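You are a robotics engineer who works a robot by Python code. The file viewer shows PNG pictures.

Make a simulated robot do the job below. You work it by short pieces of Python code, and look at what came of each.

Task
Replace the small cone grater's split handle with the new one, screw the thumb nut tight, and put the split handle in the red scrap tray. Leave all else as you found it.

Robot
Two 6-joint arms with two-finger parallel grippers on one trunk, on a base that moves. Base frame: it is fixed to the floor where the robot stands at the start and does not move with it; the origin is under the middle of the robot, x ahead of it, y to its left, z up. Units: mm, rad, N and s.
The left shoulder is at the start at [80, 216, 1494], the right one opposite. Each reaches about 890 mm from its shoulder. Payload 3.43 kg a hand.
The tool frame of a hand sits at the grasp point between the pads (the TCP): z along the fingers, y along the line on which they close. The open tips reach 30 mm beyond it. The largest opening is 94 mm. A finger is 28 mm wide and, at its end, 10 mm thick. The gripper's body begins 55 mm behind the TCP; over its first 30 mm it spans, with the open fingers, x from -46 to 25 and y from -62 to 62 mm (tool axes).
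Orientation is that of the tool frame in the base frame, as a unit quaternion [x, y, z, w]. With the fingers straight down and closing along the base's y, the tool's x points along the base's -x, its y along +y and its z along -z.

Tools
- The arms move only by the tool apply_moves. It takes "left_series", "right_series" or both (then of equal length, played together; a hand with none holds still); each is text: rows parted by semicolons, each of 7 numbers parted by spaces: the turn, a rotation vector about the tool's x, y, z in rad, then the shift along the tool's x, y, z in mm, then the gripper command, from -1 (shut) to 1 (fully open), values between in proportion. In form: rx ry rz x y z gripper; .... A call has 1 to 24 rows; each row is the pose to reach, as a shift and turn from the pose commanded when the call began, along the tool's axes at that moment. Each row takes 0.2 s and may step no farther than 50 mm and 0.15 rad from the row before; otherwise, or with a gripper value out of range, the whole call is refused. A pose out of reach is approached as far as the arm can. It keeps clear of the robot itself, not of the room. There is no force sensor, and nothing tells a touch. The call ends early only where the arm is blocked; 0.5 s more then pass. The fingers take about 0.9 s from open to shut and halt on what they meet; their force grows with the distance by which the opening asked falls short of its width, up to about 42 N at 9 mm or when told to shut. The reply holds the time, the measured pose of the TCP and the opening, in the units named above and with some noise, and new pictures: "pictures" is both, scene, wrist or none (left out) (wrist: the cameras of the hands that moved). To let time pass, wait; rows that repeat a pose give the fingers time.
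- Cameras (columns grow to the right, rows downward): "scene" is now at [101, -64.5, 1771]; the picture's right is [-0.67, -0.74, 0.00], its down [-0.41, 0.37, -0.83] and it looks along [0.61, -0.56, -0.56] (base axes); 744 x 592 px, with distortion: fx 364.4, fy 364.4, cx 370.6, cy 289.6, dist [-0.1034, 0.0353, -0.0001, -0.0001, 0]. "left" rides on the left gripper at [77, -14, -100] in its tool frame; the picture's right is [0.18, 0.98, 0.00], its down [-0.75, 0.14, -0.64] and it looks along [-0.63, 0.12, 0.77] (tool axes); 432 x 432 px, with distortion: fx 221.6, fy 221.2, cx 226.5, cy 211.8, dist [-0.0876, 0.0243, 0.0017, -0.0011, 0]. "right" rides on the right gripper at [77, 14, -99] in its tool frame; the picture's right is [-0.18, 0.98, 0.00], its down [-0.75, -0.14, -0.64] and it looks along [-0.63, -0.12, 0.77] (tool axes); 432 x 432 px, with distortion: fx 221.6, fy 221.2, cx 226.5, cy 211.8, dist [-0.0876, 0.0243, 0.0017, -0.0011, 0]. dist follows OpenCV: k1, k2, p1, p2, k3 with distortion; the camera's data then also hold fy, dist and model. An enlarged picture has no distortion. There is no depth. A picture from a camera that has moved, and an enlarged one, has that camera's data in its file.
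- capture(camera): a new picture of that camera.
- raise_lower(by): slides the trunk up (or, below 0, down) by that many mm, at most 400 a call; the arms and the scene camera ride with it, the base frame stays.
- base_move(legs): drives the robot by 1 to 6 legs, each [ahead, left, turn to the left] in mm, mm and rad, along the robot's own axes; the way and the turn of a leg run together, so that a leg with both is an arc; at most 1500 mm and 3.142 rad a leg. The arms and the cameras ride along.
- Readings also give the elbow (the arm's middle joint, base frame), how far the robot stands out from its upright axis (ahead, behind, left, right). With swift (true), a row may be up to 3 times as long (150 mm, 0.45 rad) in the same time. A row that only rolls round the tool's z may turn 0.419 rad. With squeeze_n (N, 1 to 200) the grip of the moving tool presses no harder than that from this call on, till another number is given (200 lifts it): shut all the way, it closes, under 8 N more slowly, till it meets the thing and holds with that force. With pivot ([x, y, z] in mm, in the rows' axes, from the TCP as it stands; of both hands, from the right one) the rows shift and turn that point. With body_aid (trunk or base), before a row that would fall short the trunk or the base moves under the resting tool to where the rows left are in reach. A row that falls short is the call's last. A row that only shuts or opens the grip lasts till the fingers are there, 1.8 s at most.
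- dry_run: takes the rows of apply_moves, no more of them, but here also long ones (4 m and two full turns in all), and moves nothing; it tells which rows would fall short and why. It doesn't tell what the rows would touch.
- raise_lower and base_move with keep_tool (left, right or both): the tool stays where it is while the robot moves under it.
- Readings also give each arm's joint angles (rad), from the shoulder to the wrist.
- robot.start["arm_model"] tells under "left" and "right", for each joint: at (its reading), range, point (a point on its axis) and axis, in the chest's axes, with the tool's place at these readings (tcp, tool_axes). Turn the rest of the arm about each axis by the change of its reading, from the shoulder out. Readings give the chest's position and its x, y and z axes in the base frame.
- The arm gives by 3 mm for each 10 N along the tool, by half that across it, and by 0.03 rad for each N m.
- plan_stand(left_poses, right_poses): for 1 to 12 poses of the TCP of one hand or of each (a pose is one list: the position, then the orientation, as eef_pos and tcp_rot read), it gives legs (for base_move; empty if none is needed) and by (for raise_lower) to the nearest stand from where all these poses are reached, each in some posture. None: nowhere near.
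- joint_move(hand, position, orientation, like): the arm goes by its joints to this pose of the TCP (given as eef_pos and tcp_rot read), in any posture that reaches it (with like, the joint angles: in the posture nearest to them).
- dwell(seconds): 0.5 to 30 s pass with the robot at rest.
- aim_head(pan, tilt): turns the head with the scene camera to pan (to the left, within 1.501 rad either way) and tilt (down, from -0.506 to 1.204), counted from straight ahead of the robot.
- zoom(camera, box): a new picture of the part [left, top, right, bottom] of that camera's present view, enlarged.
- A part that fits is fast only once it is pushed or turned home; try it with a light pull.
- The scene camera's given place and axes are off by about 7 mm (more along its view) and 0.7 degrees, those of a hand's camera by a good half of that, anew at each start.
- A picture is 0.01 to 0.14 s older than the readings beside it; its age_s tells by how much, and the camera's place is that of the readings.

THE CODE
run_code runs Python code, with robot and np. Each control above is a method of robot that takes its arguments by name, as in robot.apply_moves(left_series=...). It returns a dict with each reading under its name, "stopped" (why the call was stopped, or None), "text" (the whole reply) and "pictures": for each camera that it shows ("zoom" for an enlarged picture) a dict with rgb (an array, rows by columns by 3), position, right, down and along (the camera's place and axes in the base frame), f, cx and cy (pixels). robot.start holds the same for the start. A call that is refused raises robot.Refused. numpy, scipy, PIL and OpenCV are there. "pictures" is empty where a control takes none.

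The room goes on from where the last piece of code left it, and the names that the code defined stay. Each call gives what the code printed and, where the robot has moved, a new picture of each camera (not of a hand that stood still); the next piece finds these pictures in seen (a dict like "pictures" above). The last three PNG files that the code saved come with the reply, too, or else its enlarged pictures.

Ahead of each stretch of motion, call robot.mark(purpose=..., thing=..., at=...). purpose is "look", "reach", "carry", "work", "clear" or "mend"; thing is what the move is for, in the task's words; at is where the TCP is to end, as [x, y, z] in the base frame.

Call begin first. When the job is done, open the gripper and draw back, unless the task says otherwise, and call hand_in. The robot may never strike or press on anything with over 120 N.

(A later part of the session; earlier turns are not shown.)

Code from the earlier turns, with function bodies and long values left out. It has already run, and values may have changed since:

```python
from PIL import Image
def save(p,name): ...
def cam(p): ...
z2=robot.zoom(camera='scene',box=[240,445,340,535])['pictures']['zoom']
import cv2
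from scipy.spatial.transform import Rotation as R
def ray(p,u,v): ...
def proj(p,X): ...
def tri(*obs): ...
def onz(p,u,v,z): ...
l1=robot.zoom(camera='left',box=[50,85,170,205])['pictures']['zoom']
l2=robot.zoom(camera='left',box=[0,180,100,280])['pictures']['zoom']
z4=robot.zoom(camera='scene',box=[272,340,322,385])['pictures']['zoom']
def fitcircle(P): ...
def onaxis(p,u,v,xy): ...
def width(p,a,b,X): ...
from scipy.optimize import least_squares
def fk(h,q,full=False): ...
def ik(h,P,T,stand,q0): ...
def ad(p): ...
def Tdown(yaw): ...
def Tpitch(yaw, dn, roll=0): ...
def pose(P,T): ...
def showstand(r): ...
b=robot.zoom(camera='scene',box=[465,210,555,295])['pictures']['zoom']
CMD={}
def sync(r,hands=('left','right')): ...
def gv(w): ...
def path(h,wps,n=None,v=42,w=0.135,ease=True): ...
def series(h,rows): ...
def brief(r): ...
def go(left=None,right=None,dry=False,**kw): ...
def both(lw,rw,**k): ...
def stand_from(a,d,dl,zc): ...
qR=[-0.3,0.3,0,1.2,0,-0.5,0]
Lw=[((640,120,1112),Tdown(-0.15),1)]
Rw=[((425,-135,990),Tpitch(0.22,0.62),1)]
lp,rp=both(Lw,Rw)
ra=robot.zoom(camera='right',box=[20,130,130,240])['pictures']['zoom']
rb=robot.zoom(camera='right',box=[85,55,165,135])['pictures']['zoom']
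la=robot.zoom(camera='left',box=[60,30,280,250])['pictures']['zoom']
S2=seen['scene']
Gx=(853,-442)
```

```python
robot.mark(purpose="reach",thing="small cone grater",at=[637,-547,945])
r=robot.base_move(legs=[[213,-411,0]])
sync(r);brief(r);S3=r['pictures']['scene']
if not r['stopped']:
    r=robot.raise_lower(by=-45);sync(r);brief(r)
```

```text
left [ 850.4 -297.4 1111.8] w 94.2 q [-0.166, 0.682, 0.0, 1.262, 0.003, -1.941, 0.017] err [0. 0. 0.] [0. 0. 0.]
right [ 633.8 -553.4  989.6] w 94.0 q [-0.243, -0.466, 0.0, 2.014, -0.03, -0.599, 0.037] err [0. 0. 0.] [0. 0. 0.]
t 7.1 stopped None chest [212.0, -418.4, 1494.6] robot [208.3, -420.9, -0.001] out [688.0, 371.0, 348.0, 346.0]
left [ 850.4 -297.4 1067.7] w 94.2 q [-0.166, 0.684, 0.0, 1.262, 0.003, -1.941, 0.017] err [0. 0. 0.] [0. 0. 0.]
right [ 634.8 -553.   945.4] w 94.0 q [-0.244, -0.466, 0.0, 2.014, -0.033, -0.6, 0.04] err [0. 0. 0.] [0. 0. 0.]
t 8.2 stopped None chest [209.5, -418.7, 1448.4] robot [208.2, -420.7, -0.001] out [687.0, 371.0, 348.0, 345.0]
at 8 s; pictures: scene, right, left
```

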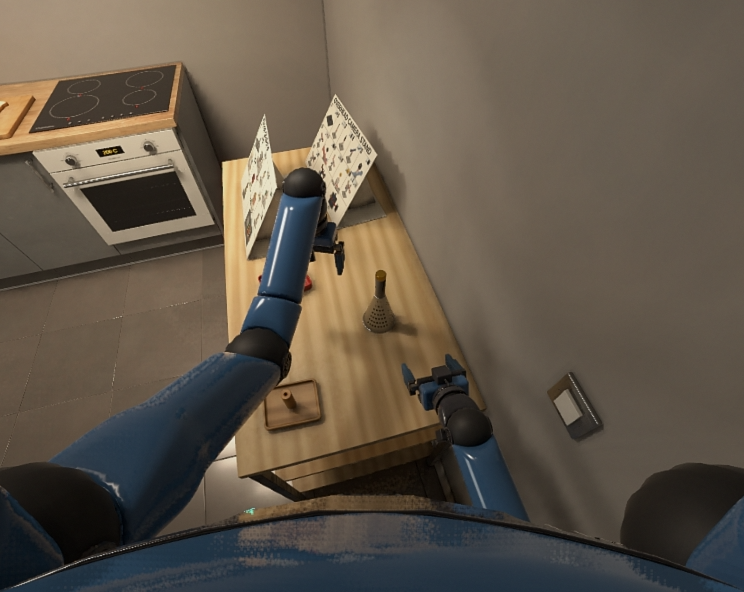

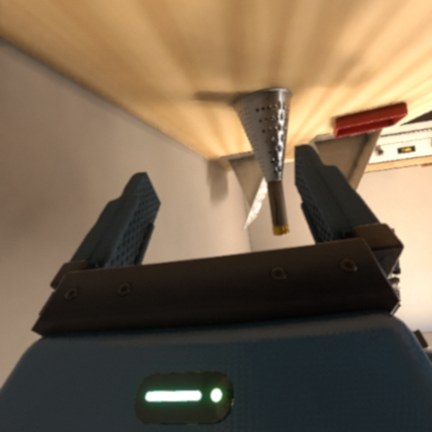

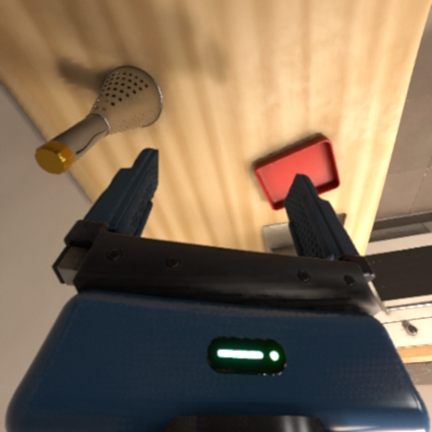

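```python
S4=seen['scene'];R4=seen['right'];L4=seen['left']
sa=robot.zoom(camera='scene',box=[335,262,425,338])['pictures']['zoom']; save(sa,'sa.png')
rc=robot.zoom(camera='right',box=[190,80,350,240])['pictures']['zoom']; save(rc,'rc.png')
lb=robot.zoom(camera='left',box=[25,50,170,195])['pictures']['zoom']; save(lb,'lb.png')
sb=robot.zoom(camera='scene',box=[245,365,340,440])['pictures']['zoom']
lc=robot.zoom(camera='left',box=[245,120,350,225])['pictures']['zoom']
```

```text
at 8 s; pictures: sa.png, rc.png, lb.png
```

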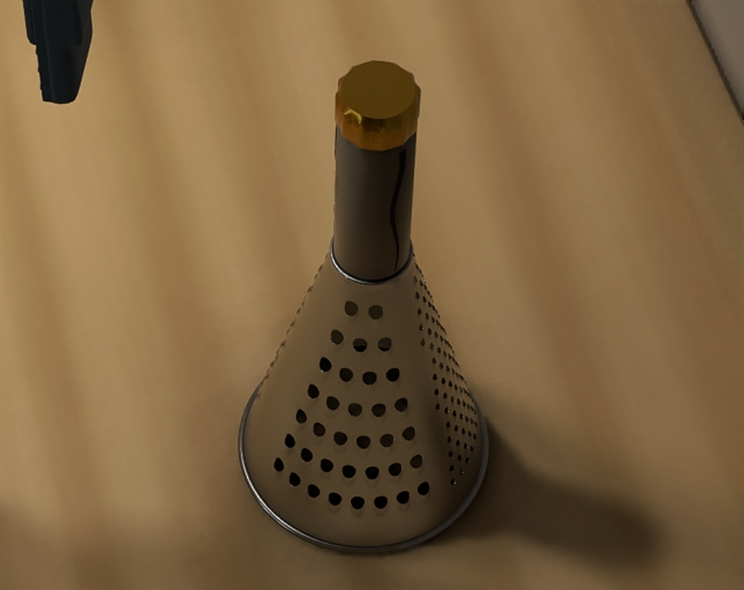

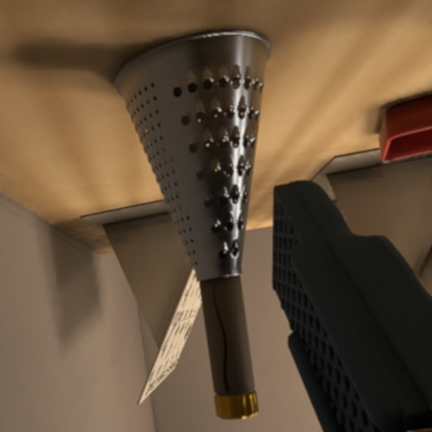

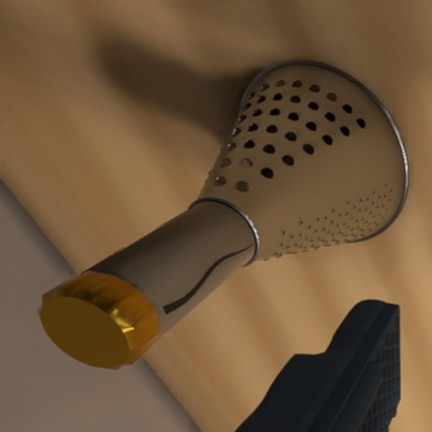

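```python
print('nut top',tri((sa,378,89),(rc,237.5,414),(lb,85,332)))
print('  L-R',tri((rc,237.5,414),(lb,85,332)),'L-S',tri((sa,378,89),(lb,85,332)),'R-S',tri((sa,378,89),(rc,237.5,414)))
print('neck',tri((sa,372,251),(rc,219,278),(lb,222,235)))
for zt in(795,797,799):
    print(zt,'S',fitcircle([onz(sa,u,v,zt+2) for u,v in [(238,442),(250,490),(290,532),(360,553),(420,541),(465,505),(489,445),(480,400),(255,395)]]),
     'L',fitcircle([onz(lb,u,v,zt+2) for u,v in [(243,100),(262,70),(300,60),(350,77),(390,118),(408,170),(400,215),(370,238)]]),
     'R',fitcircle([onz(rc,u,v,zt+2) for u,v in [(116,80),(130,61),(170,41),(220,31),(255,33),(270,46)]]))
st=(209.5,-418.7,-0.001,1448.4)
def armyaw(h,P): return np.arctan2(P[1]-(st[1]+(215.7 if h=='left' else -215.6)),P[0]-st[0]-79.7)
print(armyaw('left',(853,-444)),armyaw('right',(853,-444)))
save(sb,'sb.png');save(lc,'lc.png')
```

```text
nut top (array([ 856.15, -444.1 , 1010.74]), [2.6, 2.8, 1.1])
  L-R (array([ 857.52, -445.11, 1011.16]), [1.5, 1.5]) L-S (array([ 855.6 , -442.57, 1010.56]), [1.4, 1.4]) R-S (array([ 854.63, -444.62, 1011.09]), [2.5, 2.5])
neck (array([ 856.6 , -444.29,  923.74]), [3.3, 2.3, 1.5])
795 S (array([ 855.45, -441.86]), np.float64(46.3231862409863), np.float64(1.0533834349188709)) L (array([ 858.48, -445.81]), np.float64(46.57041867918139), np.float64(0.7471672667898446)) R (array([ 856.93, -446.34]), np.float64(47.07718497933755), np.float64(0.5910476023076967))
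797 S (array([ 854.25, -441.8 ]), np.float64(46.21995908502731), np.float64(1.0510360623733206)) L (array([ 858.02, -445.03]), np.float64(46.32010737209791), np.float64(0.7431513180441272)) R (array([ 852.05, -448.02]), np.float64(46.41598856108587), np.float64(0.5827463719312931))
799 S (array([ 853.06, -441.75]), np.float64(46.11673192906467), np.float64(1.048688689822626)) L (array([ 857.55, -444.24]), np.float64(46.069796065036634), np.float64(0.7391353692838294)) R (array([ 847.16, -449.71]), np.float64(45.754792142838575), np.float64(0.574445141563551))
-0.403949521701864 0.3255237203137665
at 8 s; pictures: sb.png, lc.png
```

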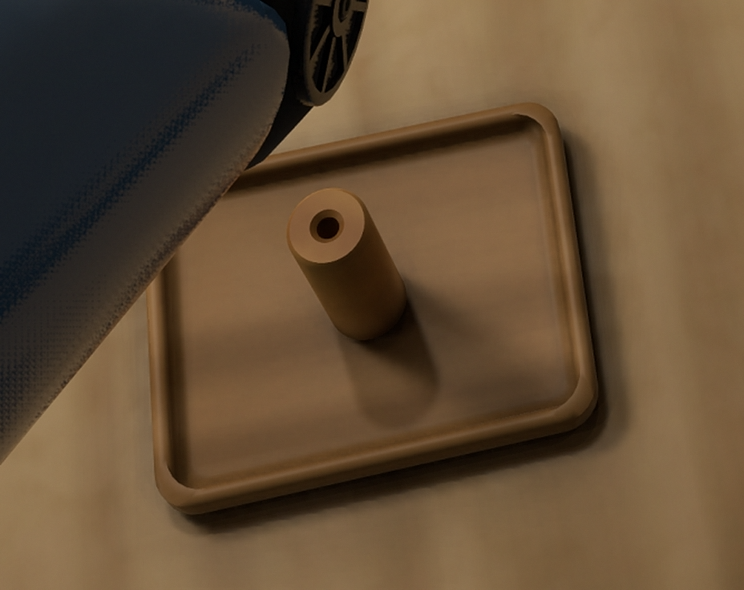

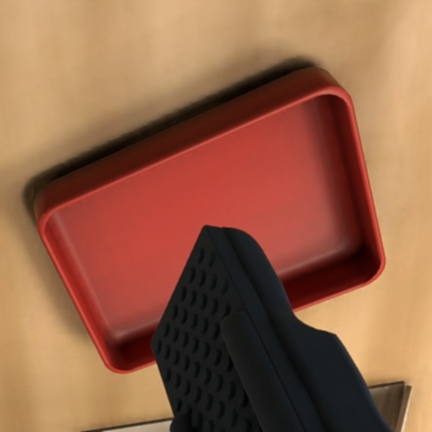

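```python
def snap(camera,box,name=None):
    r=robot.zoom(camera=camera,box=box);p=r['pictures']['zoom']
    if name: save(p,name)
    return p
def toolpose(r,h): return np.array(r[h+'_eef_pos'],float),R.from_quat(r[h+'_tcp_rot']).as_matrix()
f94a=snap('left',[105,135,185,215],'f94a.png');f94b=snap('left',[270,160,350,240],'f94b.png')
P94=toolpose(r,'left')
G=np.array([856.5,-444.5]);yR=0.325;uR=np.array([np.cos(yR),np.sin(yR)])
TR=Tpitch(yR,0.56)
Rw=[(np.r_[G-95*uR,897],TR,1),(np.r_[G-5*uR,877],TR,1)]
Lw=[(np.r_[G,1072],Tdown(-1.7),gv(50))]
lp,rp=both(Lw,Rw);print(len(lp));_=go(lp,rp,dry=True)
print(ik('right',Rw[-1][0],TR,st,qR))
```

```text
13
every row is in reach
(array([-0.32,  0.24,  0.  ,  1.06,  0.01, -0.29, -0.01]), np.float64(1.0855243166135816e-12))
at 8 s; pictures: scene, f94a.png, f94b.png
```

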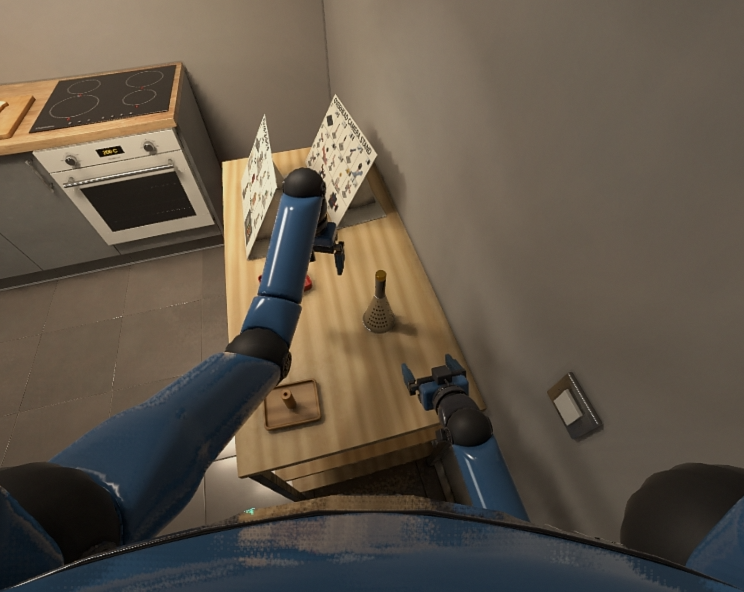

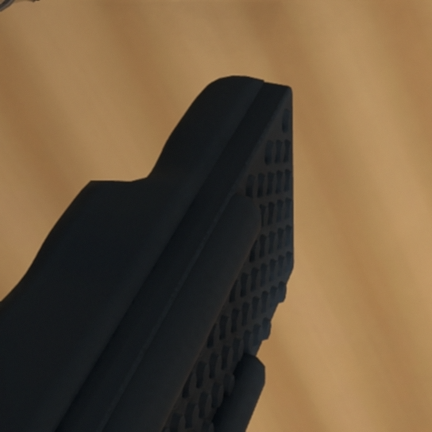

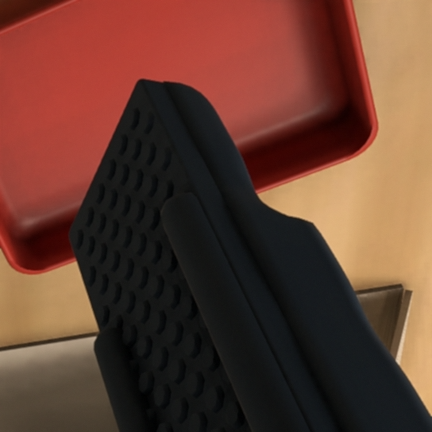

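```python
def intool(p,PT):
    P,T=PT;q=dict(p);q['position']=T.T@(np.array(p['position'])-P)
    for k in('right','down','along'): q[k]=T.T@np.array(p[k])
    return q
fa,fb=intool(f94a,P94),intool(f94b,P94)
print([onz(fa,u,v,30) for u,v in[(291,87),(293,266)]],[onz(fb,u,v,30) for u,v in[(140,79),(70,237)]])
robot.mark(purpose="reach",thing="small cone grater and its thumb nut",at=list(map(float,Rw[-1][0])))
r=go(lp,rp)
PL1=toolpose(r,'left');PR1=toolpose(r,'right')
n1=snap('left',[160,90,300,230],'n1.png')
s5=snap('scene',[325,235,445,355],'s5.png')
r5=snap('right',[100,60,340,300],'r5.png')
```

```text
[array([ 11.13, -46.62,  30.  ]), array([-15.09, -46.7 ,  30.  ])] [array([10.99, 46.24, 30.  ]), array([-15.77,  46.35,  30.  ])]
left [ 857.5 -443.5 1073.4] w 49.3 q [-0.403, 0.857, 0.0, 0.949, 0.002, -1.808, -1.302] err [1.  1.  1.4] [-0. -0. -5.]
right [ 851.1 -444.6  876.3] w 94.0 q [-0.325, 0.239, 0.0, 1.068, 0.01, -0.302, -0.012] err [-0.66  1.5  -0.7 ] [-5.  6.  1.]
t 11.3 stopped None chest [209.8, -418.4, 1448.4] robot [208.2, -420.7, -0.001] out [698.0, 371.0, 348.0, 345.0]
at 11 s; pictures: scene, right, left, n1.png, s5.png, r5.png
```

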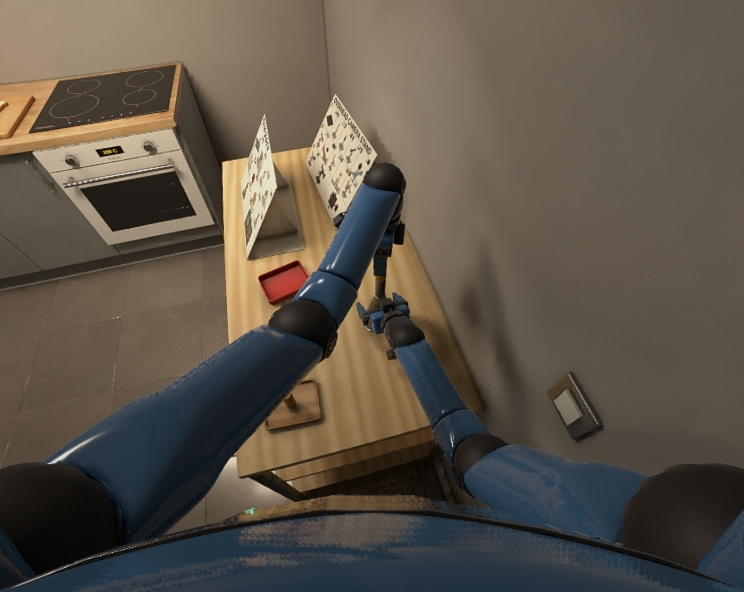

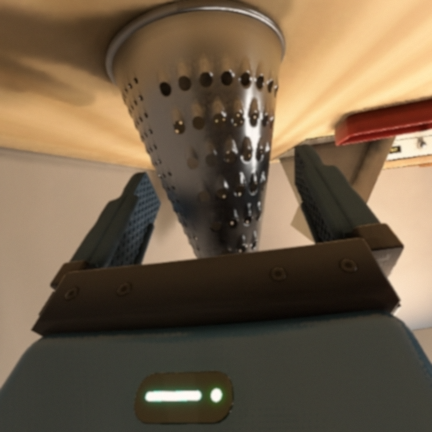

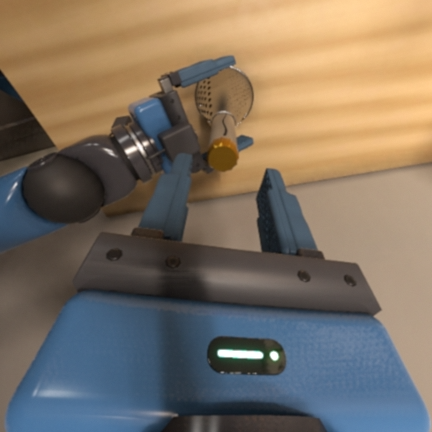

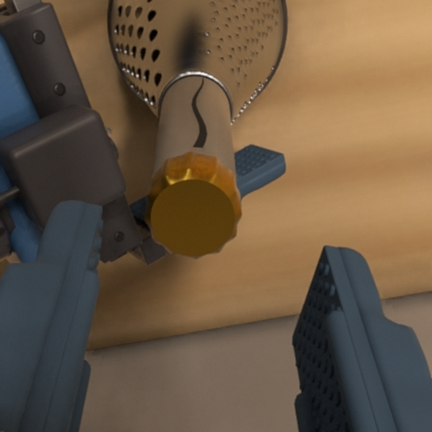

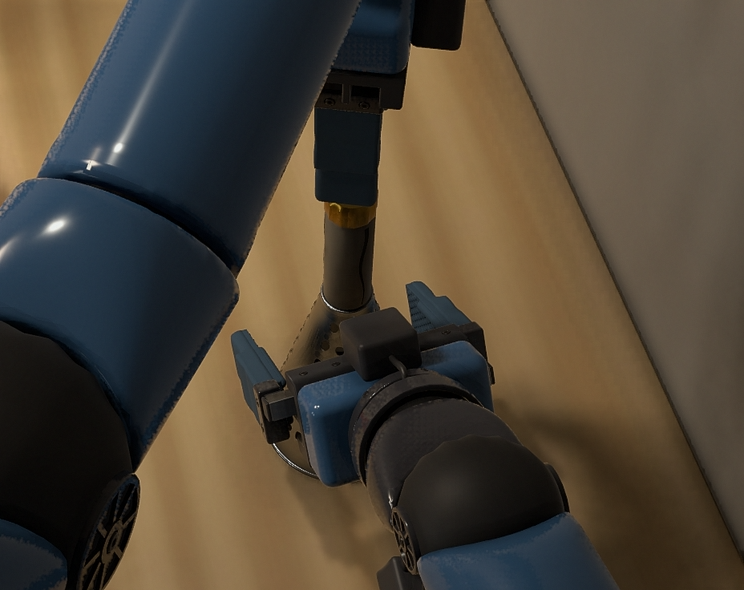

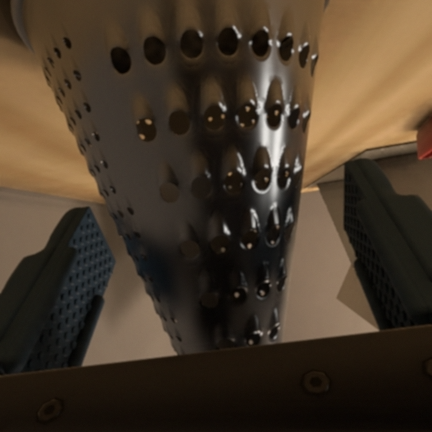

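```python
R5=seen['right'];L5=seen['left']
r6=snap('right',[95,0,295,200],'r6.png')
n1b=snap('left',[180,50,270,140],'n1b.png')
n1c=snap('left',[185,120,265,200],'n1c.png')
fr=intool(r5,PR1)
print('R fingers',[onz(fr,u,v,30) for u,v in[(89,207),(115,260),(345,162),(344,221)]])
fl=intool(n1,PL1)
print('L fingers',[onz(fl,u,v,30) for u,v in[(102,206),(325,246),(293,342)]])
print('nut',tri((n1,194,218),(lb,85,332)))
```

```text
R fingers [array([ 15.  , -52.48,  30.  ]), array([-11.6 , -52.24,  30.  ]), array([15.13, 45.66, 30.  ]), array([-9.99, 45.6 , 30.  ])]
L fingers [array([ 10.38, -23.91,  30.  ]), array([ 9.97, 25.68, 30.  ]), array([-17.17,  25.87,  30.  ])]
nut (array([ 856.4 , -446.18, 1010.39]), [2.2, 2.2])
at 11 s; pictures: r6.png, n1b.png, n1c.png
```

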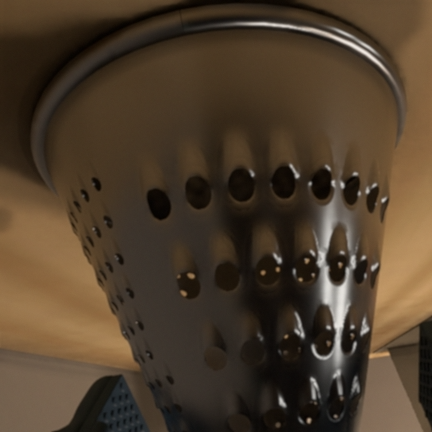

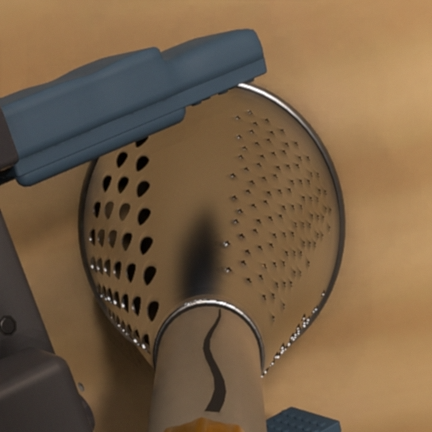

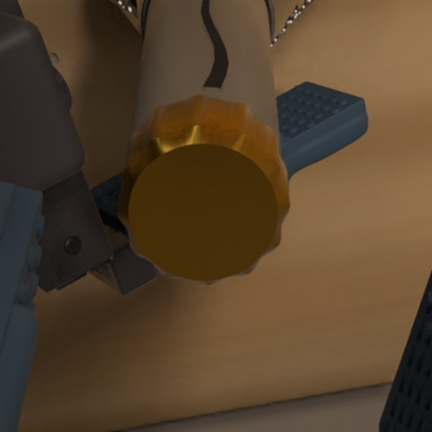

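```python
c,rad,e=fitcircle([onz(r6,u,v,798) for u,v in [(31,140),(42,95),(90,47),(160,14),(240,2),(320,18),(380,55),(405,110)]])
print('cone in right tool',PR1[1].T@(np.r_[c,877]-PR1[0]),c,rad,e)
print('cone by left',fitcircle([onz(n1b,u,v,798) for u,v in [(240,84),(300,115),(335,170),(344,220),(330,290),(80,220),(92,165),(90,280)]]))
lp=path('left',[(np.r_[G,1055],Tdown(-3.2),gv(50))],w=0.14)
n=len(lp);print(n)
Pr=CMD['right'][0].copy()
rp=[(Pr,TR,g) for g in np.r_[np.linspace(0.8,0.2,4),[-1]*(n-4)]]
_=go(lp,rp,dry=True)
```

```text
cone in right tool [-1.71 -4.26  1.4 ] [ 854.45 -447.96] 47.34798132819123 0.5858355581974877
cone by left (array([ 854.5 , -448.57]), np.float64(45.87222992425506), np.float64(0.42730378961557136))
12
every row is in reach
at 11 s; pictures: scene
```

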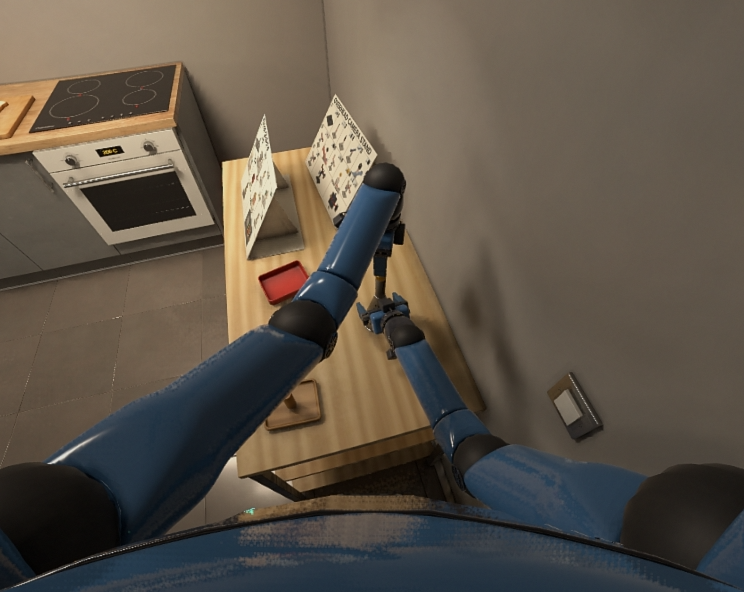

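```python
rp=[(Pr,TR,gv(w)) for w in [80,70,64,59,54,49,44,0,0,0,0,0]]
robot.mark(purpose="reach",thing="thumb nut, with the cone held",at=[856.5,-444.5,1055])
r=go(lp,rp)
PL2=toolpose(r,'left');PR2=toolpose(r,'right');L6=seen['left'] if False else None
n2=snap('left',[170,115,290,235],'n2.png')
n2b=snap('left',[170,40,290,160],'n2b.png')
s6=snap('scene',[325,235,445,355],'s6.png')
```

```text
left [ 855.3 -444.9 1056.3] w 49.3 q [-0.401, 0.848, 0.0, 0.913, 0.005, -1.759, -2.8] err [-1.2 -0.4  1.3] [-8.  0. -2.]
right [ 851.  -443.6  878.3] w 59.7 q [-0.323, 0.237, 0.0, 1.07, 0.016, -0.293, -0.012] err [-0.76  2.5   1.3 ] [ 6. -2.  2.]
t 14.2 stopped None chest [209.0, -418.6, 1448.4] robot [208.1, -420.7, -0.001] out [750.0, 371.0, 348.0, 345.0]
at 14 s; pictures: scene, right, left, n2.png, n2b.png, s6.png
```

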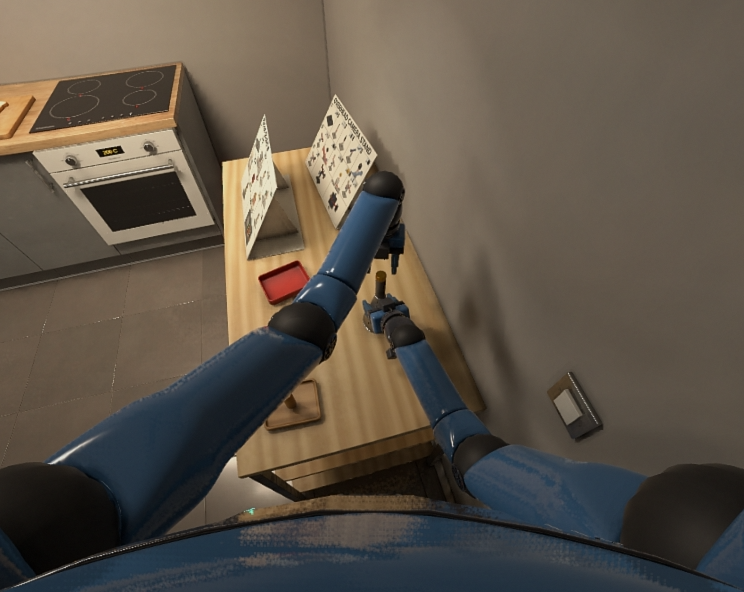

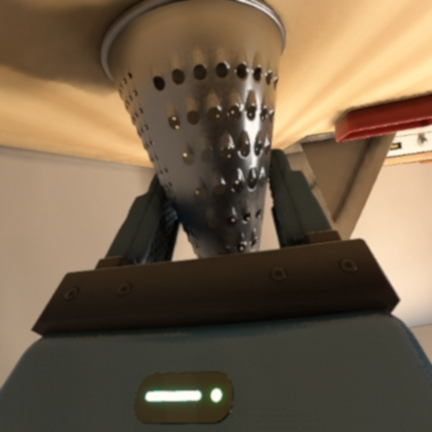

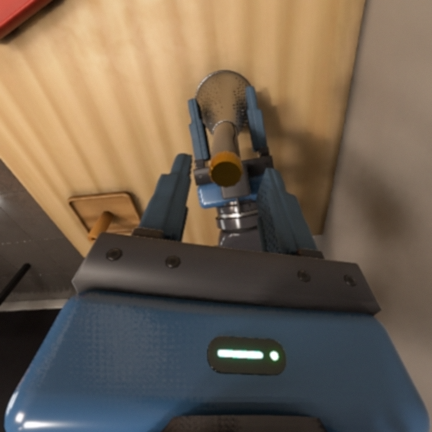

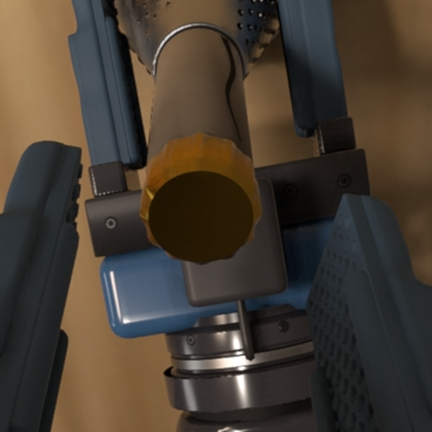

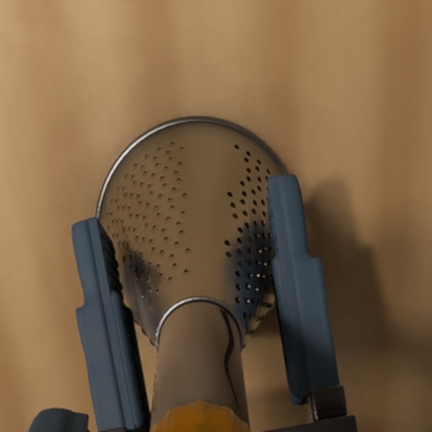

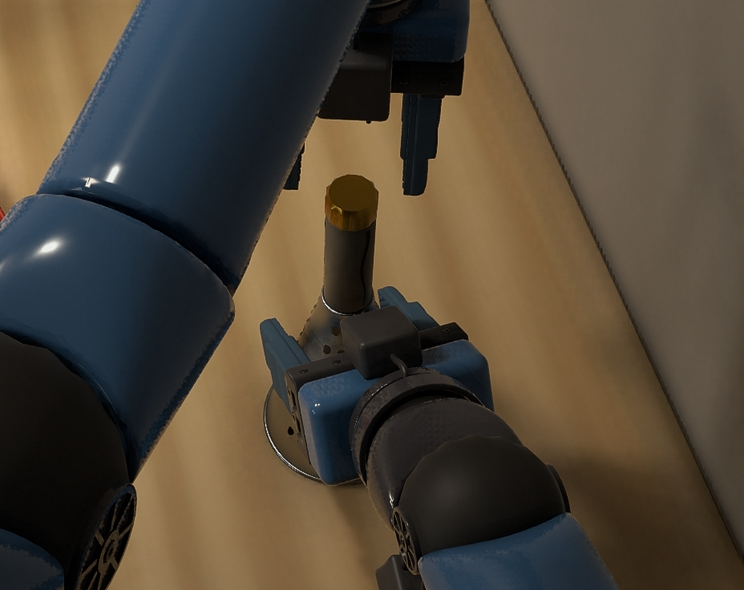

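```python
def topface(p,seed,tol=9,name=None):
    im=cv2.GaussianBlur(p['rgb'],(0,0),1.2).astype(float)
    ref=im[seed[1]-6:seed[1]+7,seed[0]-6:seed[0]+7].reshape(-1,3).mean(0)
    m=(np.abs(im-ref).max(2)<tol).astype(np.uint8)
    m=cv2.morphologyEx(m,cv2.MORPH_OPEN,np.ones((7,7),np.uint8))
    n,lab=cv2.connectedComponents(m);m=(lab==lab[seed[1],seed[0]]).astype(np.uint8)
    c=max(cv2.findContours(m,cv2.RETR_EXTERNAL,cv2.CHAIN_APPROX_NONE)[0],key=len)[:,0,:].astype(np.float32)
    e=cv2.fitEllipse(c)
    vis=p['rgb'].copy();cv2.ellipse(vis,e,(0,255,0),1)
    return e,vis
n2c=snap('left',[195,140,260,205])
es=[];vs=[]
for p,sd in[(lb,(80,335)),(n1c,(203,215)),(n2c,(210,215))]:
    e,v=topface(p,sd,tol=12);print(e);es.append(e);vs.append(v)
Image.fromarray(np.hstack(vs)).save('v.png')
g1=snap('left',[160,140,220,200]);g2=snap('left',[240,160,300,220]);Image.fromarray((np.hstack([g1['rgb'],g2['rgb']])*1.6).clip(0,255).astype(np.uint8)).save('g.png')
```

```text
((84.43174743652344, 331.10797119140625), (52.54111862182617, 100.22016906738281), 123.95269012451172)
((202.91717529296875, 211.67477416992188), (134.47962951660156, 150.105712890625), 92.12487030029297)
((205.1645965576172, 228.9913787841797), (168.14132690429688, 193.45252990722656), 90.66051483154297)
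at 14 s; pictures: v.png, g.png
```

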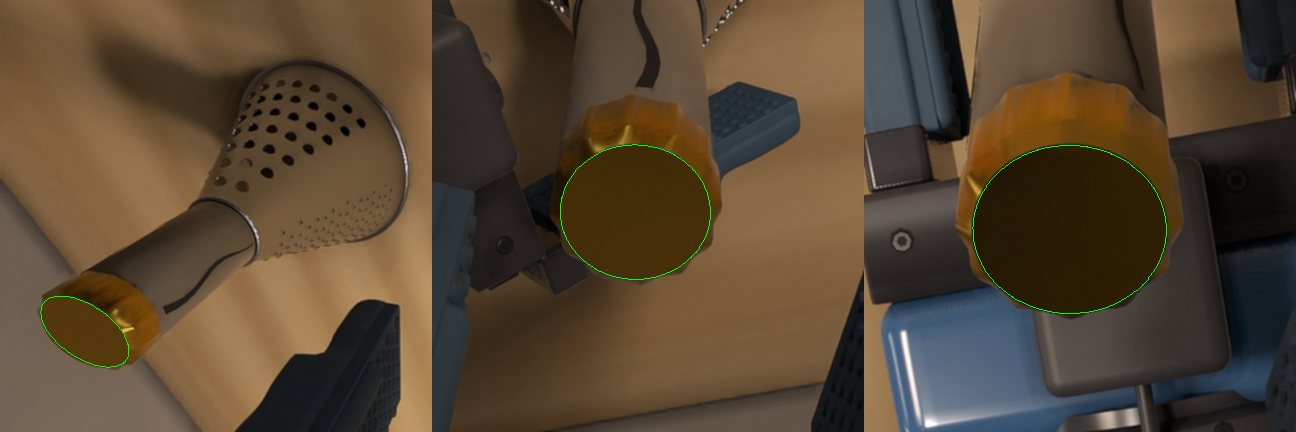

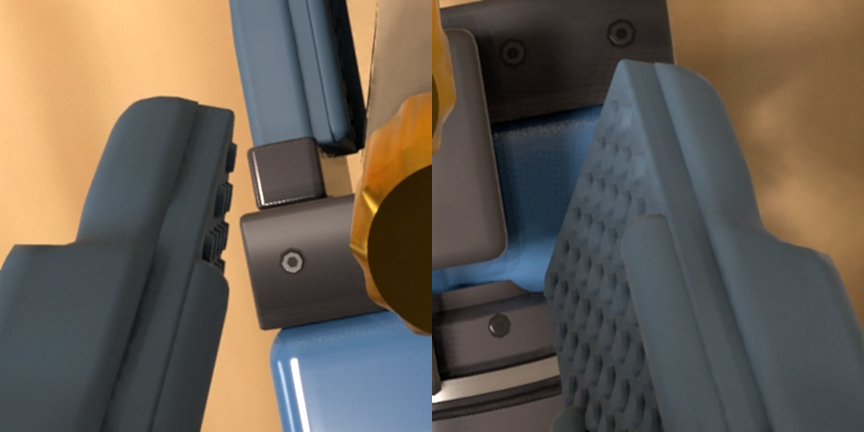

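```python
def ellpts(e,n=16):
    (cx,cy),(a,b),ang=e;t=np.linspace(0,2*np.pi,n,endpoint=False);A=np.radians(ang)
    x=a/2*np.cos(t);y=b/2*np.sin(t)
    return np.c_[cx+x*np.cos(A)-y*np.sin(A),cy+x*np.sin(A)+y*np.cos(A)]
def corr(p,PT,x):
    P,T=PT;q=dict(p);q['position']=np.array(p['position'])+T@x[:3]
    Rm=T@R.from_rotvec(x[3:6]).as_matrix()@T.T
    for k in('right','down','along'): q[k]=Rm@np.array(p[k])
    return q
PL0=toolpose(robot.start,'left')
fing=[(f94a,P94,(291,87),1,-94.2),(f94a,P94,(293,266),-1,-94.2),(f94b,P94,(140,79),1,94.2),(f94b,P94,(70,237),-1,94.2),
      (g1,PL2,(234,110),1,-49.3),(g2,PL2,(621-432,59),1,49.3),(g2,PL2,(545-432,283),-1,49.3)]
baseL4=[(243,100),(262,70),(300,60),(350,77),(390,118),(408,170),(400,215),(370,238)]
baseL5=[(240,84),(300,115),(335,170),(344,220),(330,290),(80,220),(92,165),(90,280)]
baseL0=[(63,145),(75,127),(105,119),(150,126),(195,149),(228,178),(243,205),(236,222)]
def res(x):
    c=x[:6];a,off,zt=x[6:9];N0=x[9:12];rn=x[12];N1=x[13:15];zb,rb_=x[15:17]
    o=list(c[:3]/3.0)+list(c[3:]/0.006)+[(a-13.5)/1.0,off/1.0,(zt-30)/0.5]
    for p,PT,uv,sx,w in fing:
        q=intool(corr(p,PT,c),PT);X=np.array([sx*a,np.sign(w)*(abs(w)/2+off),zt])
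        o+=list((proj(q,X)[0]-uv)/q['f']*150/0.25)
    for p,PT,e,N,s in[(lb,P94,es[0],N0,0.8),(n1c,PL1,es[1],N0,0.6),(n2c,PL2,es[2],np.r_[N1,N0[2]],0.6)]:
        q=corr(p,PT,c)
        o+=[(np.linalg.norm(onz(q,u,v,N[2])[:2]-N[:2])-rn)/s for u,v in ellpts(e,12)]
    for p,PT,pts,s in[(lb,P94,baseL4,1.2),(n1b,PL1,baseL5,1.2),(l2,PL0,baseL0,3)]:
        q=corr(p,PT,c)
        o+=[(np.linalg.norm(onz(q,u,v,zb)[:2]-N0[:2])-rb_)/s for u,v in pts]
    return np.array(o)
x0=np.r_[np.zeros(6),13.5,0,30,856.5,-444.5,1011,12,856.5,-444.5,798,46.5]
s=least_squares(res,x0,x_scale=np.r_[np.ones(3),[.003]*3,np.ones(11)]);x=s.x
sd=np.sqrt(np.diag(np.linalg.inv(s.jac.T@s.jac)))
print(x[:3],x[3:6]*1000,x[6:]);print('sd',sd[:3],sd[3:6]*1000,sd[6:]);print(s.fun)
CL=x[:6].copy();NUT=np.r_[x[13:15],x[11]];RN=x[12];TIPA=x[6]
print('nut in tool',PL2[1].T@(NUT-PL2[0]))
q=corr(n2c,PL2,CL)
print('near bottom edge z',[onaxis(q,u,v,NUT[:2]+13.6*PL2[1][:2,0]) for u,v in [(205,74)]])
q=corr(n2b,PL2,CL)
print('base now',fitcircle([onz(q,u,v,x[15]) for u,v in [(97,210),(110,167),(145,131),(195,116),(245,129),(285,170)]]))
```

```text
[ 4.06  0.12 -5.7 ] [-0.76 -0.29  0.43] [  14.11    0.9    30.16  855.53 -446.62 1012.07   11.43  852.56 -444.83
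  799.19   46.9 ]
sd [0.56 0.38 0.69] [1.88 2.7  1.95] [0.13 0.18 0.49 0.27 0.49 1.06 0.12 0.58 0.28 2.21 0.4 ]
[ 1.35  0.04 -1.9  -0.13 -0.05  0.07  0.61  0.9   0.32 -0.71 -7.43 -0.23
 -3.29 -1.1  -7.78 -1.99 -5.64  1.62  8.45  1.69  7.1   1.01  8.44 -0.72
 -0.55  0.02  0.41  0.31 -0.16 -0.53 -0.4   0.14  0.54  0.37 -0.26  0.15
  0.26  0.42  0.4   0.17 -0.09 -0.14  0.09  0.43  0.61  0.52  0.28 -0.28
 -0.29 -0.22 -0.15 -0.13 -0.19 -0.26 -0.27 -0.22 -0.15 -0.14 -0.2  -0.51
  0.63  0.33  0.12  0.18  0.36  0.89 -0.29 -0.01  0.45  0.13 -0.36 -0.96
 -0.13 -0.06 -0.48  0.59  0.55  0.54  0.33 -0.68 -1.01 -0.43 -0.56]
nut in tool [-2.75 -0.26 44.23]
near bottom edge z [array([ 865.83, -443.25,  998.13])]
base now (array([ 853.86, -444.04]), np.float64(45.96500496601119), np.float64(0.37288796791241197))
at 14 s; pictures: none, as the robot has not moved
```

```python
for nm,p,PT in[('f94a',f94a,P94),('lb',lb,P94),('n1',n1,PL1),('n1c',n1c,PL1),('n2',n2,PL2),('n2c',n2c,PL2),('g1',g1,PL2),('g2',g2,PL2),('l1',l1,PL0)]:
    q=intool(p,PT);print(nm,q['position'],q['along']*1000,q['right']*1000)
rr=robot.capture(camera='left');print(rr['text']);brief(rr) if 'left_eef_pos' in rr else None
for p,PT,uv,sx,w in fing: print(onz(intool(p,PT),*uv,30))
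```

```text
f94a [  77.2   -14.49 -101.71] [-633.48  115.92  765.07] [184.04 982.9    3.36]
lb [  77.2   -14.49 -101.71] [-633.48  115.92  765.07] [184.04 982.9    3.36]
n1 [  75.82  -13.89 -101.  ] [-632.75  118.29  765.2 ] [184.22 982.88   0.4 ]
n1c [  75.82  -13.89 -101.  ] [-632.75  118.29  765.2 ] [184.22 982.88   0.4 ]
n2 [ 79.18 -15.59 -98.71] [-631.84  115.36  766.6 ] [182.17 983.26   2.3 ]
n2c [ 79.18 -15.59 -98.71] [-631.84  115.36  766.6 ] [182.17 983.26   2.3 ]
g1 [ 79.18 -15.59 -98.71] [-631.84  115.36  766.6 ] [182.17 983.26   2.3 ]
g2 [ 79.18 -15.59 -98.71] [-631.84  115.36  766.6 ] [182.17 983.26   2.3 ]
l1 [  76.5   -14.2  -100.73] [-630.5   116.77  767.34] [184.4  982.9    1.97]
taken
[ 11.13 -46.62  30.  ]
[-15.09 -46.7   30.  ]
[10.99 46.24 30.  ]
[-15.77  46.35  30.  ]
[ 15.14 -25.85  30.  ]
[14.91 22.59 30.  ]
[-11.14  22.55  30.  ]
at 14 s; pictures: none, as the robot has not moved
```

```python
print(rr.keys(), cam(rr['pictures']['left']))
r=robot.dwell(seconds=0.5);brief(r)
rr=robot.capture(camera='left');p=rr['pictures']['left']
q=intool(p,toolpose(r,'left'));print(p['position'],q['position'],q['along']*1000,q['right']*1000)
```

```text
dict_keys(['stopped', 'text', 'taken', 'pictures']) {'position': array([ 935.3, -433.3, 1154.9]), 'right': array([ 0.12, -0.99,  0.01]), 'down': array([-0.76, -0.09,  0.64]), 'along': array([-0.64, -0.08, -0.77]), 'f': 221.6, 'cx': 226.5, 'cy': 211.8, 'fy': 221.2, 'dist': array([-0.09,  0.02,  0.  , -0.  ,  0.  ]), 'model': 'radial', 'age_s': 0.03}
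left [ 855.  -445.1 1056.3] w 49.3 q [-0.401, 0.848, 0.0, 0.915, 0.005, -1.761, -2.798] err [-1.5 -0.6  1.3] [-6.  2.  0.]
right [ 851.  -443.6  878.3] w 59.7 q [-0.323, 0.237, 0.0, 1.07, 0.016, -0.293, -0.012] err [-0.76  2.5   1.3 ] [ 6. -2.  2.]
t 14.7 stopped None chest [209.0, -418.6, 1448.4] robot [208.2, -420.7, -0.001] out [750.0, 371.0, 348.0, 345.0]
[ 935.  -433.3 1154.9] [ 79.   -15.82 -98.84] [-630.22  116.87  767.67] [182.08 983.32  -0.08]
at 15 s; pictures: scene
```

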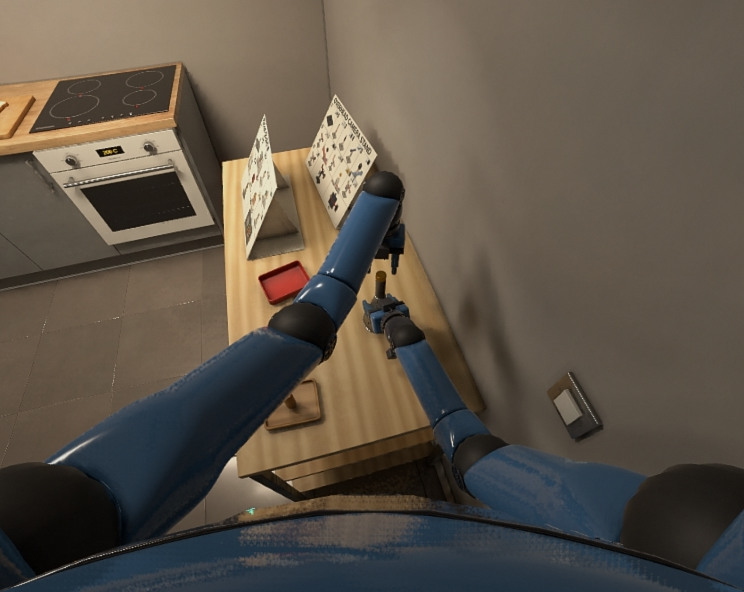

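```python
def orth(M):
    U,_,V=np.linalg.svd(M);return U@V
CN=dict(position=np.array([77.1,-14.4,-100.4]),M=orth(np.array([[0.1844,0.9829,0],[-0.754,0.1414,-0.6415],[-0.6305,0.1183,0.7671]]).T))
def tcam(p,c=None):
    c=CL if c is None else c
    q=dict(p);q['position']=CN['position']+c[:3];M=R.from_rotvec(c[3:6]).as_matrix()@CN['M']
    q['right'],q['down'],q['along']=M.T;return q
def wcam(p,PT,c=None):
    q=tcam(p,c);P,T=PT;q['position']=P+T@q['position']
    for k in('right','down','along'): q[k]=T@q[k]
    return q
def campose(p):
    M=orth(np.array([p['right'],p['down'],p['along']]).T);T=M@CN['M'].T
    return np.array(p['position'])-T@CN['position'],T
def avgpose(*PTs): return np.mean([a[0] for a in PTs],0),orth(np.sum([a[1] for a in PTs],0))
A0=avgpose(PL0,campose(l2));A94=avgpose(P94,campose(lb));A1=avgpose(PL1,campose(n1c));A2=avgpose(PL2,campose(n2c))
for a,b_ in[(P94,lb),(PL1,n1c),(PL2,n2c)]: print(a[0],campose(b_)[0],R.from_matrix(a[1]).as_euler('xyz')*1000,R.from_matrix(campose(b_)[1]).as_euler('xyz')*1000)
def res(x):
    c=x[:6];a,off,zt=x[6:9];N0=x[9:12];rn=x[12];N1=x[13:15];zb,rb_=x[15:17];D=x[17:].reshape(4,6)
    Ps=[(A[0]+d[:3],R.from_rotvec(d[3:]).as_matrix()@A[1]) for A,d in zip((A0,A94,A1,A2),D)]
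    o=list(c[:3]/3.0)+list(c[3:]/0.006)+[(a-13.5)/1.0,off/1.0,(zt-30)/0.3]+list((D/[.7,.7,.7,.002,.002,.002]).ravel())
    for p,PT,uv,sx,w in fing:
        q=tcam(p,c);X=np.array([sx*a,np.sign(w)*(abs(w)/2+off),zt])
        o+=list((proj(q,X)[0]-uv)/q['f']*150/0.25)
    for p,PT,e,N,s in[(lb,Ps[1],es[0],N0,0.3),(n1c,Ps[2],es[1],N0,0.15),(n2c,Ps[3],es[2],np.r_[N1,N0[2]],0.15)]:
        q=wcam(p,PT,c)
        o+=[(np.linalg.norm(onz(q,u,v,N[2])[:2]-N[:2])-rn)/s for u,v in ellpts(e,12)]
    for p,PT,pts,s in[(lb,Ps[1],baseL4,.7),(n1b,Ps[2],baseL5,.7),(l2,Ps[0],baseL0,3)]:
        q=wcam(p,PT,c)
        o+=[(np.linalg.norm(onz(q,u,v,zb)[:2]-N0[:2])-rb_)/s for u,v in pts]
    return np.array(o)
x0=np.r_[np.zeros(6),13.5,0,30,856.5,-444.5,1011,12,856.5,-444.5,798,46.5,np.zeros(24)]
s=least_squares(res,x0,x_scale='jac');x=s.x
sd=np.sqrt(np.diag(np.linalg.inv(s.jac.T@s.jac)))
print(x[:3],x[3:6]*1000,x[6:17]);print('sd',sd[:3],sd[3:6]*1000,sd[6:17]);print(s.fun)
CL=x[:6].copy();NUT=np.r_[x[13:15],x[11]];RN=x[12];TIPA=x[6];D=x[17:].reshape(4,6)
B2=(A2[0]+D[3,:3],R.from_rotvec(D[3,3:]).as_matrix()@A2[1]);print('pose',B2[0],'nut in tool',B2[1].T@(NUT-B2[0]))
def nut_in_tool(p,e,rn=None):
    q=tcam(p);rn=rn or RN
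    c,r_,_=fitcircle([onz(q,u,v,30) for u,v in ellpts(e)])
    o=q['position'];return o+(np.r_[c,30]-o)*rn/r_
print(nut_in_tool(n2c,es[2]),nut_in_tool(n1c,es[1]))
q=wcam(n2c,B2)
print('near bottom edge z',[onaxis(q,u,v,NUT[:2]+13.6*B2[1][:2,0]) for u,v in [(205,74)]])
q=wcam(n2b,B2)
print('base now',fitcircle([onz(q,u,v,x[15]) for u,v in [(97,210),(110,167),(145,131),(195,116),(245,129),(285,170)]]))
```

```text
[ 850.4 -297.4 1067.7] [ 850.62 -297.83 1069.27] [3141.3     3.99 2993.42] [-3139.13     7.78  2993.07]
[ 857.5 -443.5 1073.4] [ 857.8  -445.13 1074.23] [3141.59    0.   1436.34] [3141.45    2.99 1436.17]
[ 855.3 -444.9 1056.3] [ 857.31 -443.46 1054.67] [3133.6    -0.24  -59.98] [3135.67    1.06  -62.22]
[ 4.14 -0.93 -4.51] [ 0.44 -3.56 -3.66] [  13.6     0.64   30.04  854.66 -444.83 1012.92   11.33  851.47 -444.69
  802.16   46.09]
sd [0.59 0.38 0.88] [1.83 2.42 2.15] [0.14 0.25 0.3  0.64 0.92 1.32 0.08 1.06 0.72 2.52 0.35]
[ 1.38 -0.31 -1.5   0.07 -0.59 -0.61  0.1   0.64  0.15  0.14  0.05  0.08
 -0.07 -0.18  0.22 -0.28  0.29  0.05 -0.48  0.04 -0.11  0.14 -0.34 -1.08
 -0.02 -0.81  0.    0.   -0.    0.95  0.03  0.18  0.   -0.42 -0.51 -0.48
  0.7   0.73  0.18  0.18 -0.6   0.8   0.36 -0.4   0.2  -0.63 -0.47 -1.81
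 -1.32  0.13  1.07  0.69 -0.64 -1.74 -1.49 -0.11  0.99  0.68 -0.77 -0.58
  0.1   1.06  1.31  0.64 -0.27 -0.54  0.09  1.04  1.41  0.8  -0.22 -0.41
 -0.47 -0.28 -0.04  0.01 -0.15 -0.38 -0.45 -0.3  -0.06  0.02 -0.15 -0.14
  1.26  0.24 -0.51 -0.5   0.07  1.53  0.18 -0.63  0.28  0.   -0.55 -1.11
  0.01 -0.19 -0.2   0.14  0.18  0.4   0.48 -0.22 -0.33  0.33  0.19]
pose [ 856.31 -444.18 1056.15] nut in tool [-4.76  0.51 43.24]
[-5.06  0.56 43.77] [-0.2  -3.17 59.32]
near bottom edge z [array([ 864.71, -443.04,  999.09])]
base now (array([ 852.55, -443.76]), np.float64(45.64972910731878), np.float64(0.3668177633353835))
at 15 s; pictures: none, as the robot has not moved
```

```python
s7=snap('scene',[362,250,402,282]);
vis=(s7['rgb']*1.8).clip(0,255).astype(np.uint8).copy()
def draw(vis,p,pts,col=(0,255,0),r_=2):
    for u,v in proj(p,pts):
        if abs(u)<5000 and abs(v)<5000: cv2.circle(vis,(int(round(u)),int(round(v))),r_,col,-1)
def circ(c,r_,n=24,T=np.eye(3)):
    t=np.linspace(0,2*np.pi,n,endpoint=False);return np.array(c)+(np.c_[r_*np.cos(t),r_*np.sin(t),0*t])@T.T
tips=[B2[0]+B2[1]@np.array([sx*TIPA,sy*25.3,30]) for sx in(-1,1) for sy in(-1,1)]
draw(vis,s7,tips,(255,0,0),3);draw(vis,s7,circ(NUT,RN))
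print(proj(s7,tips),proj(s7,NUT),s7['f'])
Image.fromarray(vis).save('v.png')
```

```text
[[211.07 389.78]
 [521.74 403.53]
 [221.14 261.23]
 [526.15 274.42]] [[370.21 404.39]] 5217.7
at 15 s; pictures: v.png
```

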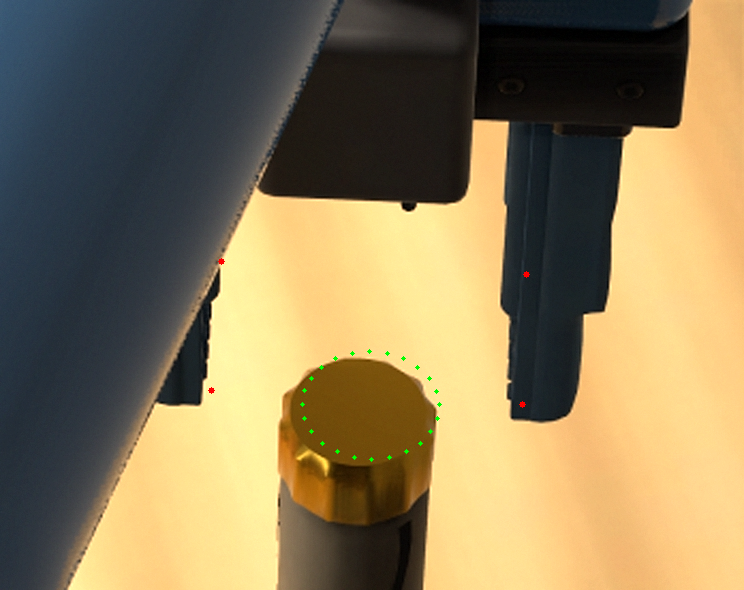

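```python
T=CMD['left'][1];Pn=CMD['left'][0]+T@np.array([-4.3,0.5,24.0]);print(Pn)
P0=CMD['left'][0]
lp=[(P0+T@np.array([-3,0.3,7]),T,gv(46)),(P0+T@np.array([-4.3,0.5,18]),T,gv(42)),(Pn,T,gv(39)),(Pn,T,gv(39)),(Pn,T,-1)]
robot.mark(purpose="reach",thing="thumb nut",at=list(map(float,Pn)))
r=go(lp)
n3=snap('left',[175,125,295,245],'n3.png')
n3b=snap('left',[170,50,290,170],'n3b.png')
s8=snap('scene',[352,255,412,310],'s8.png')
```

```text
[ 852.18 -444.75 1031.  ]
left [ 851.2 -444.8 1031.4] w 25.6 q [-0.407, 0.827, 0.0, 0.876, 0.003, -1.703, -2.793] err [-0.98 -0.05  0.4 ] [-4.  2.  0.]
right [ 851.2 -443.6  878.5] w 59.7 q [-0.323, 0.239, 0.0, 1.07, 0.017, -0.295, -0.014] err [-0.56  2.5   1.5 ] [ 6. -2.  2.]
t 16.8 stopped None chest [209.9, -418.0, 1448.5] robot [208.1, -420.6, -0.001] out [746.0, 371.0, 348.0, 345.0]
at 17 s; pictures: scene, left, n3.png, n3b.png, s8.png
```

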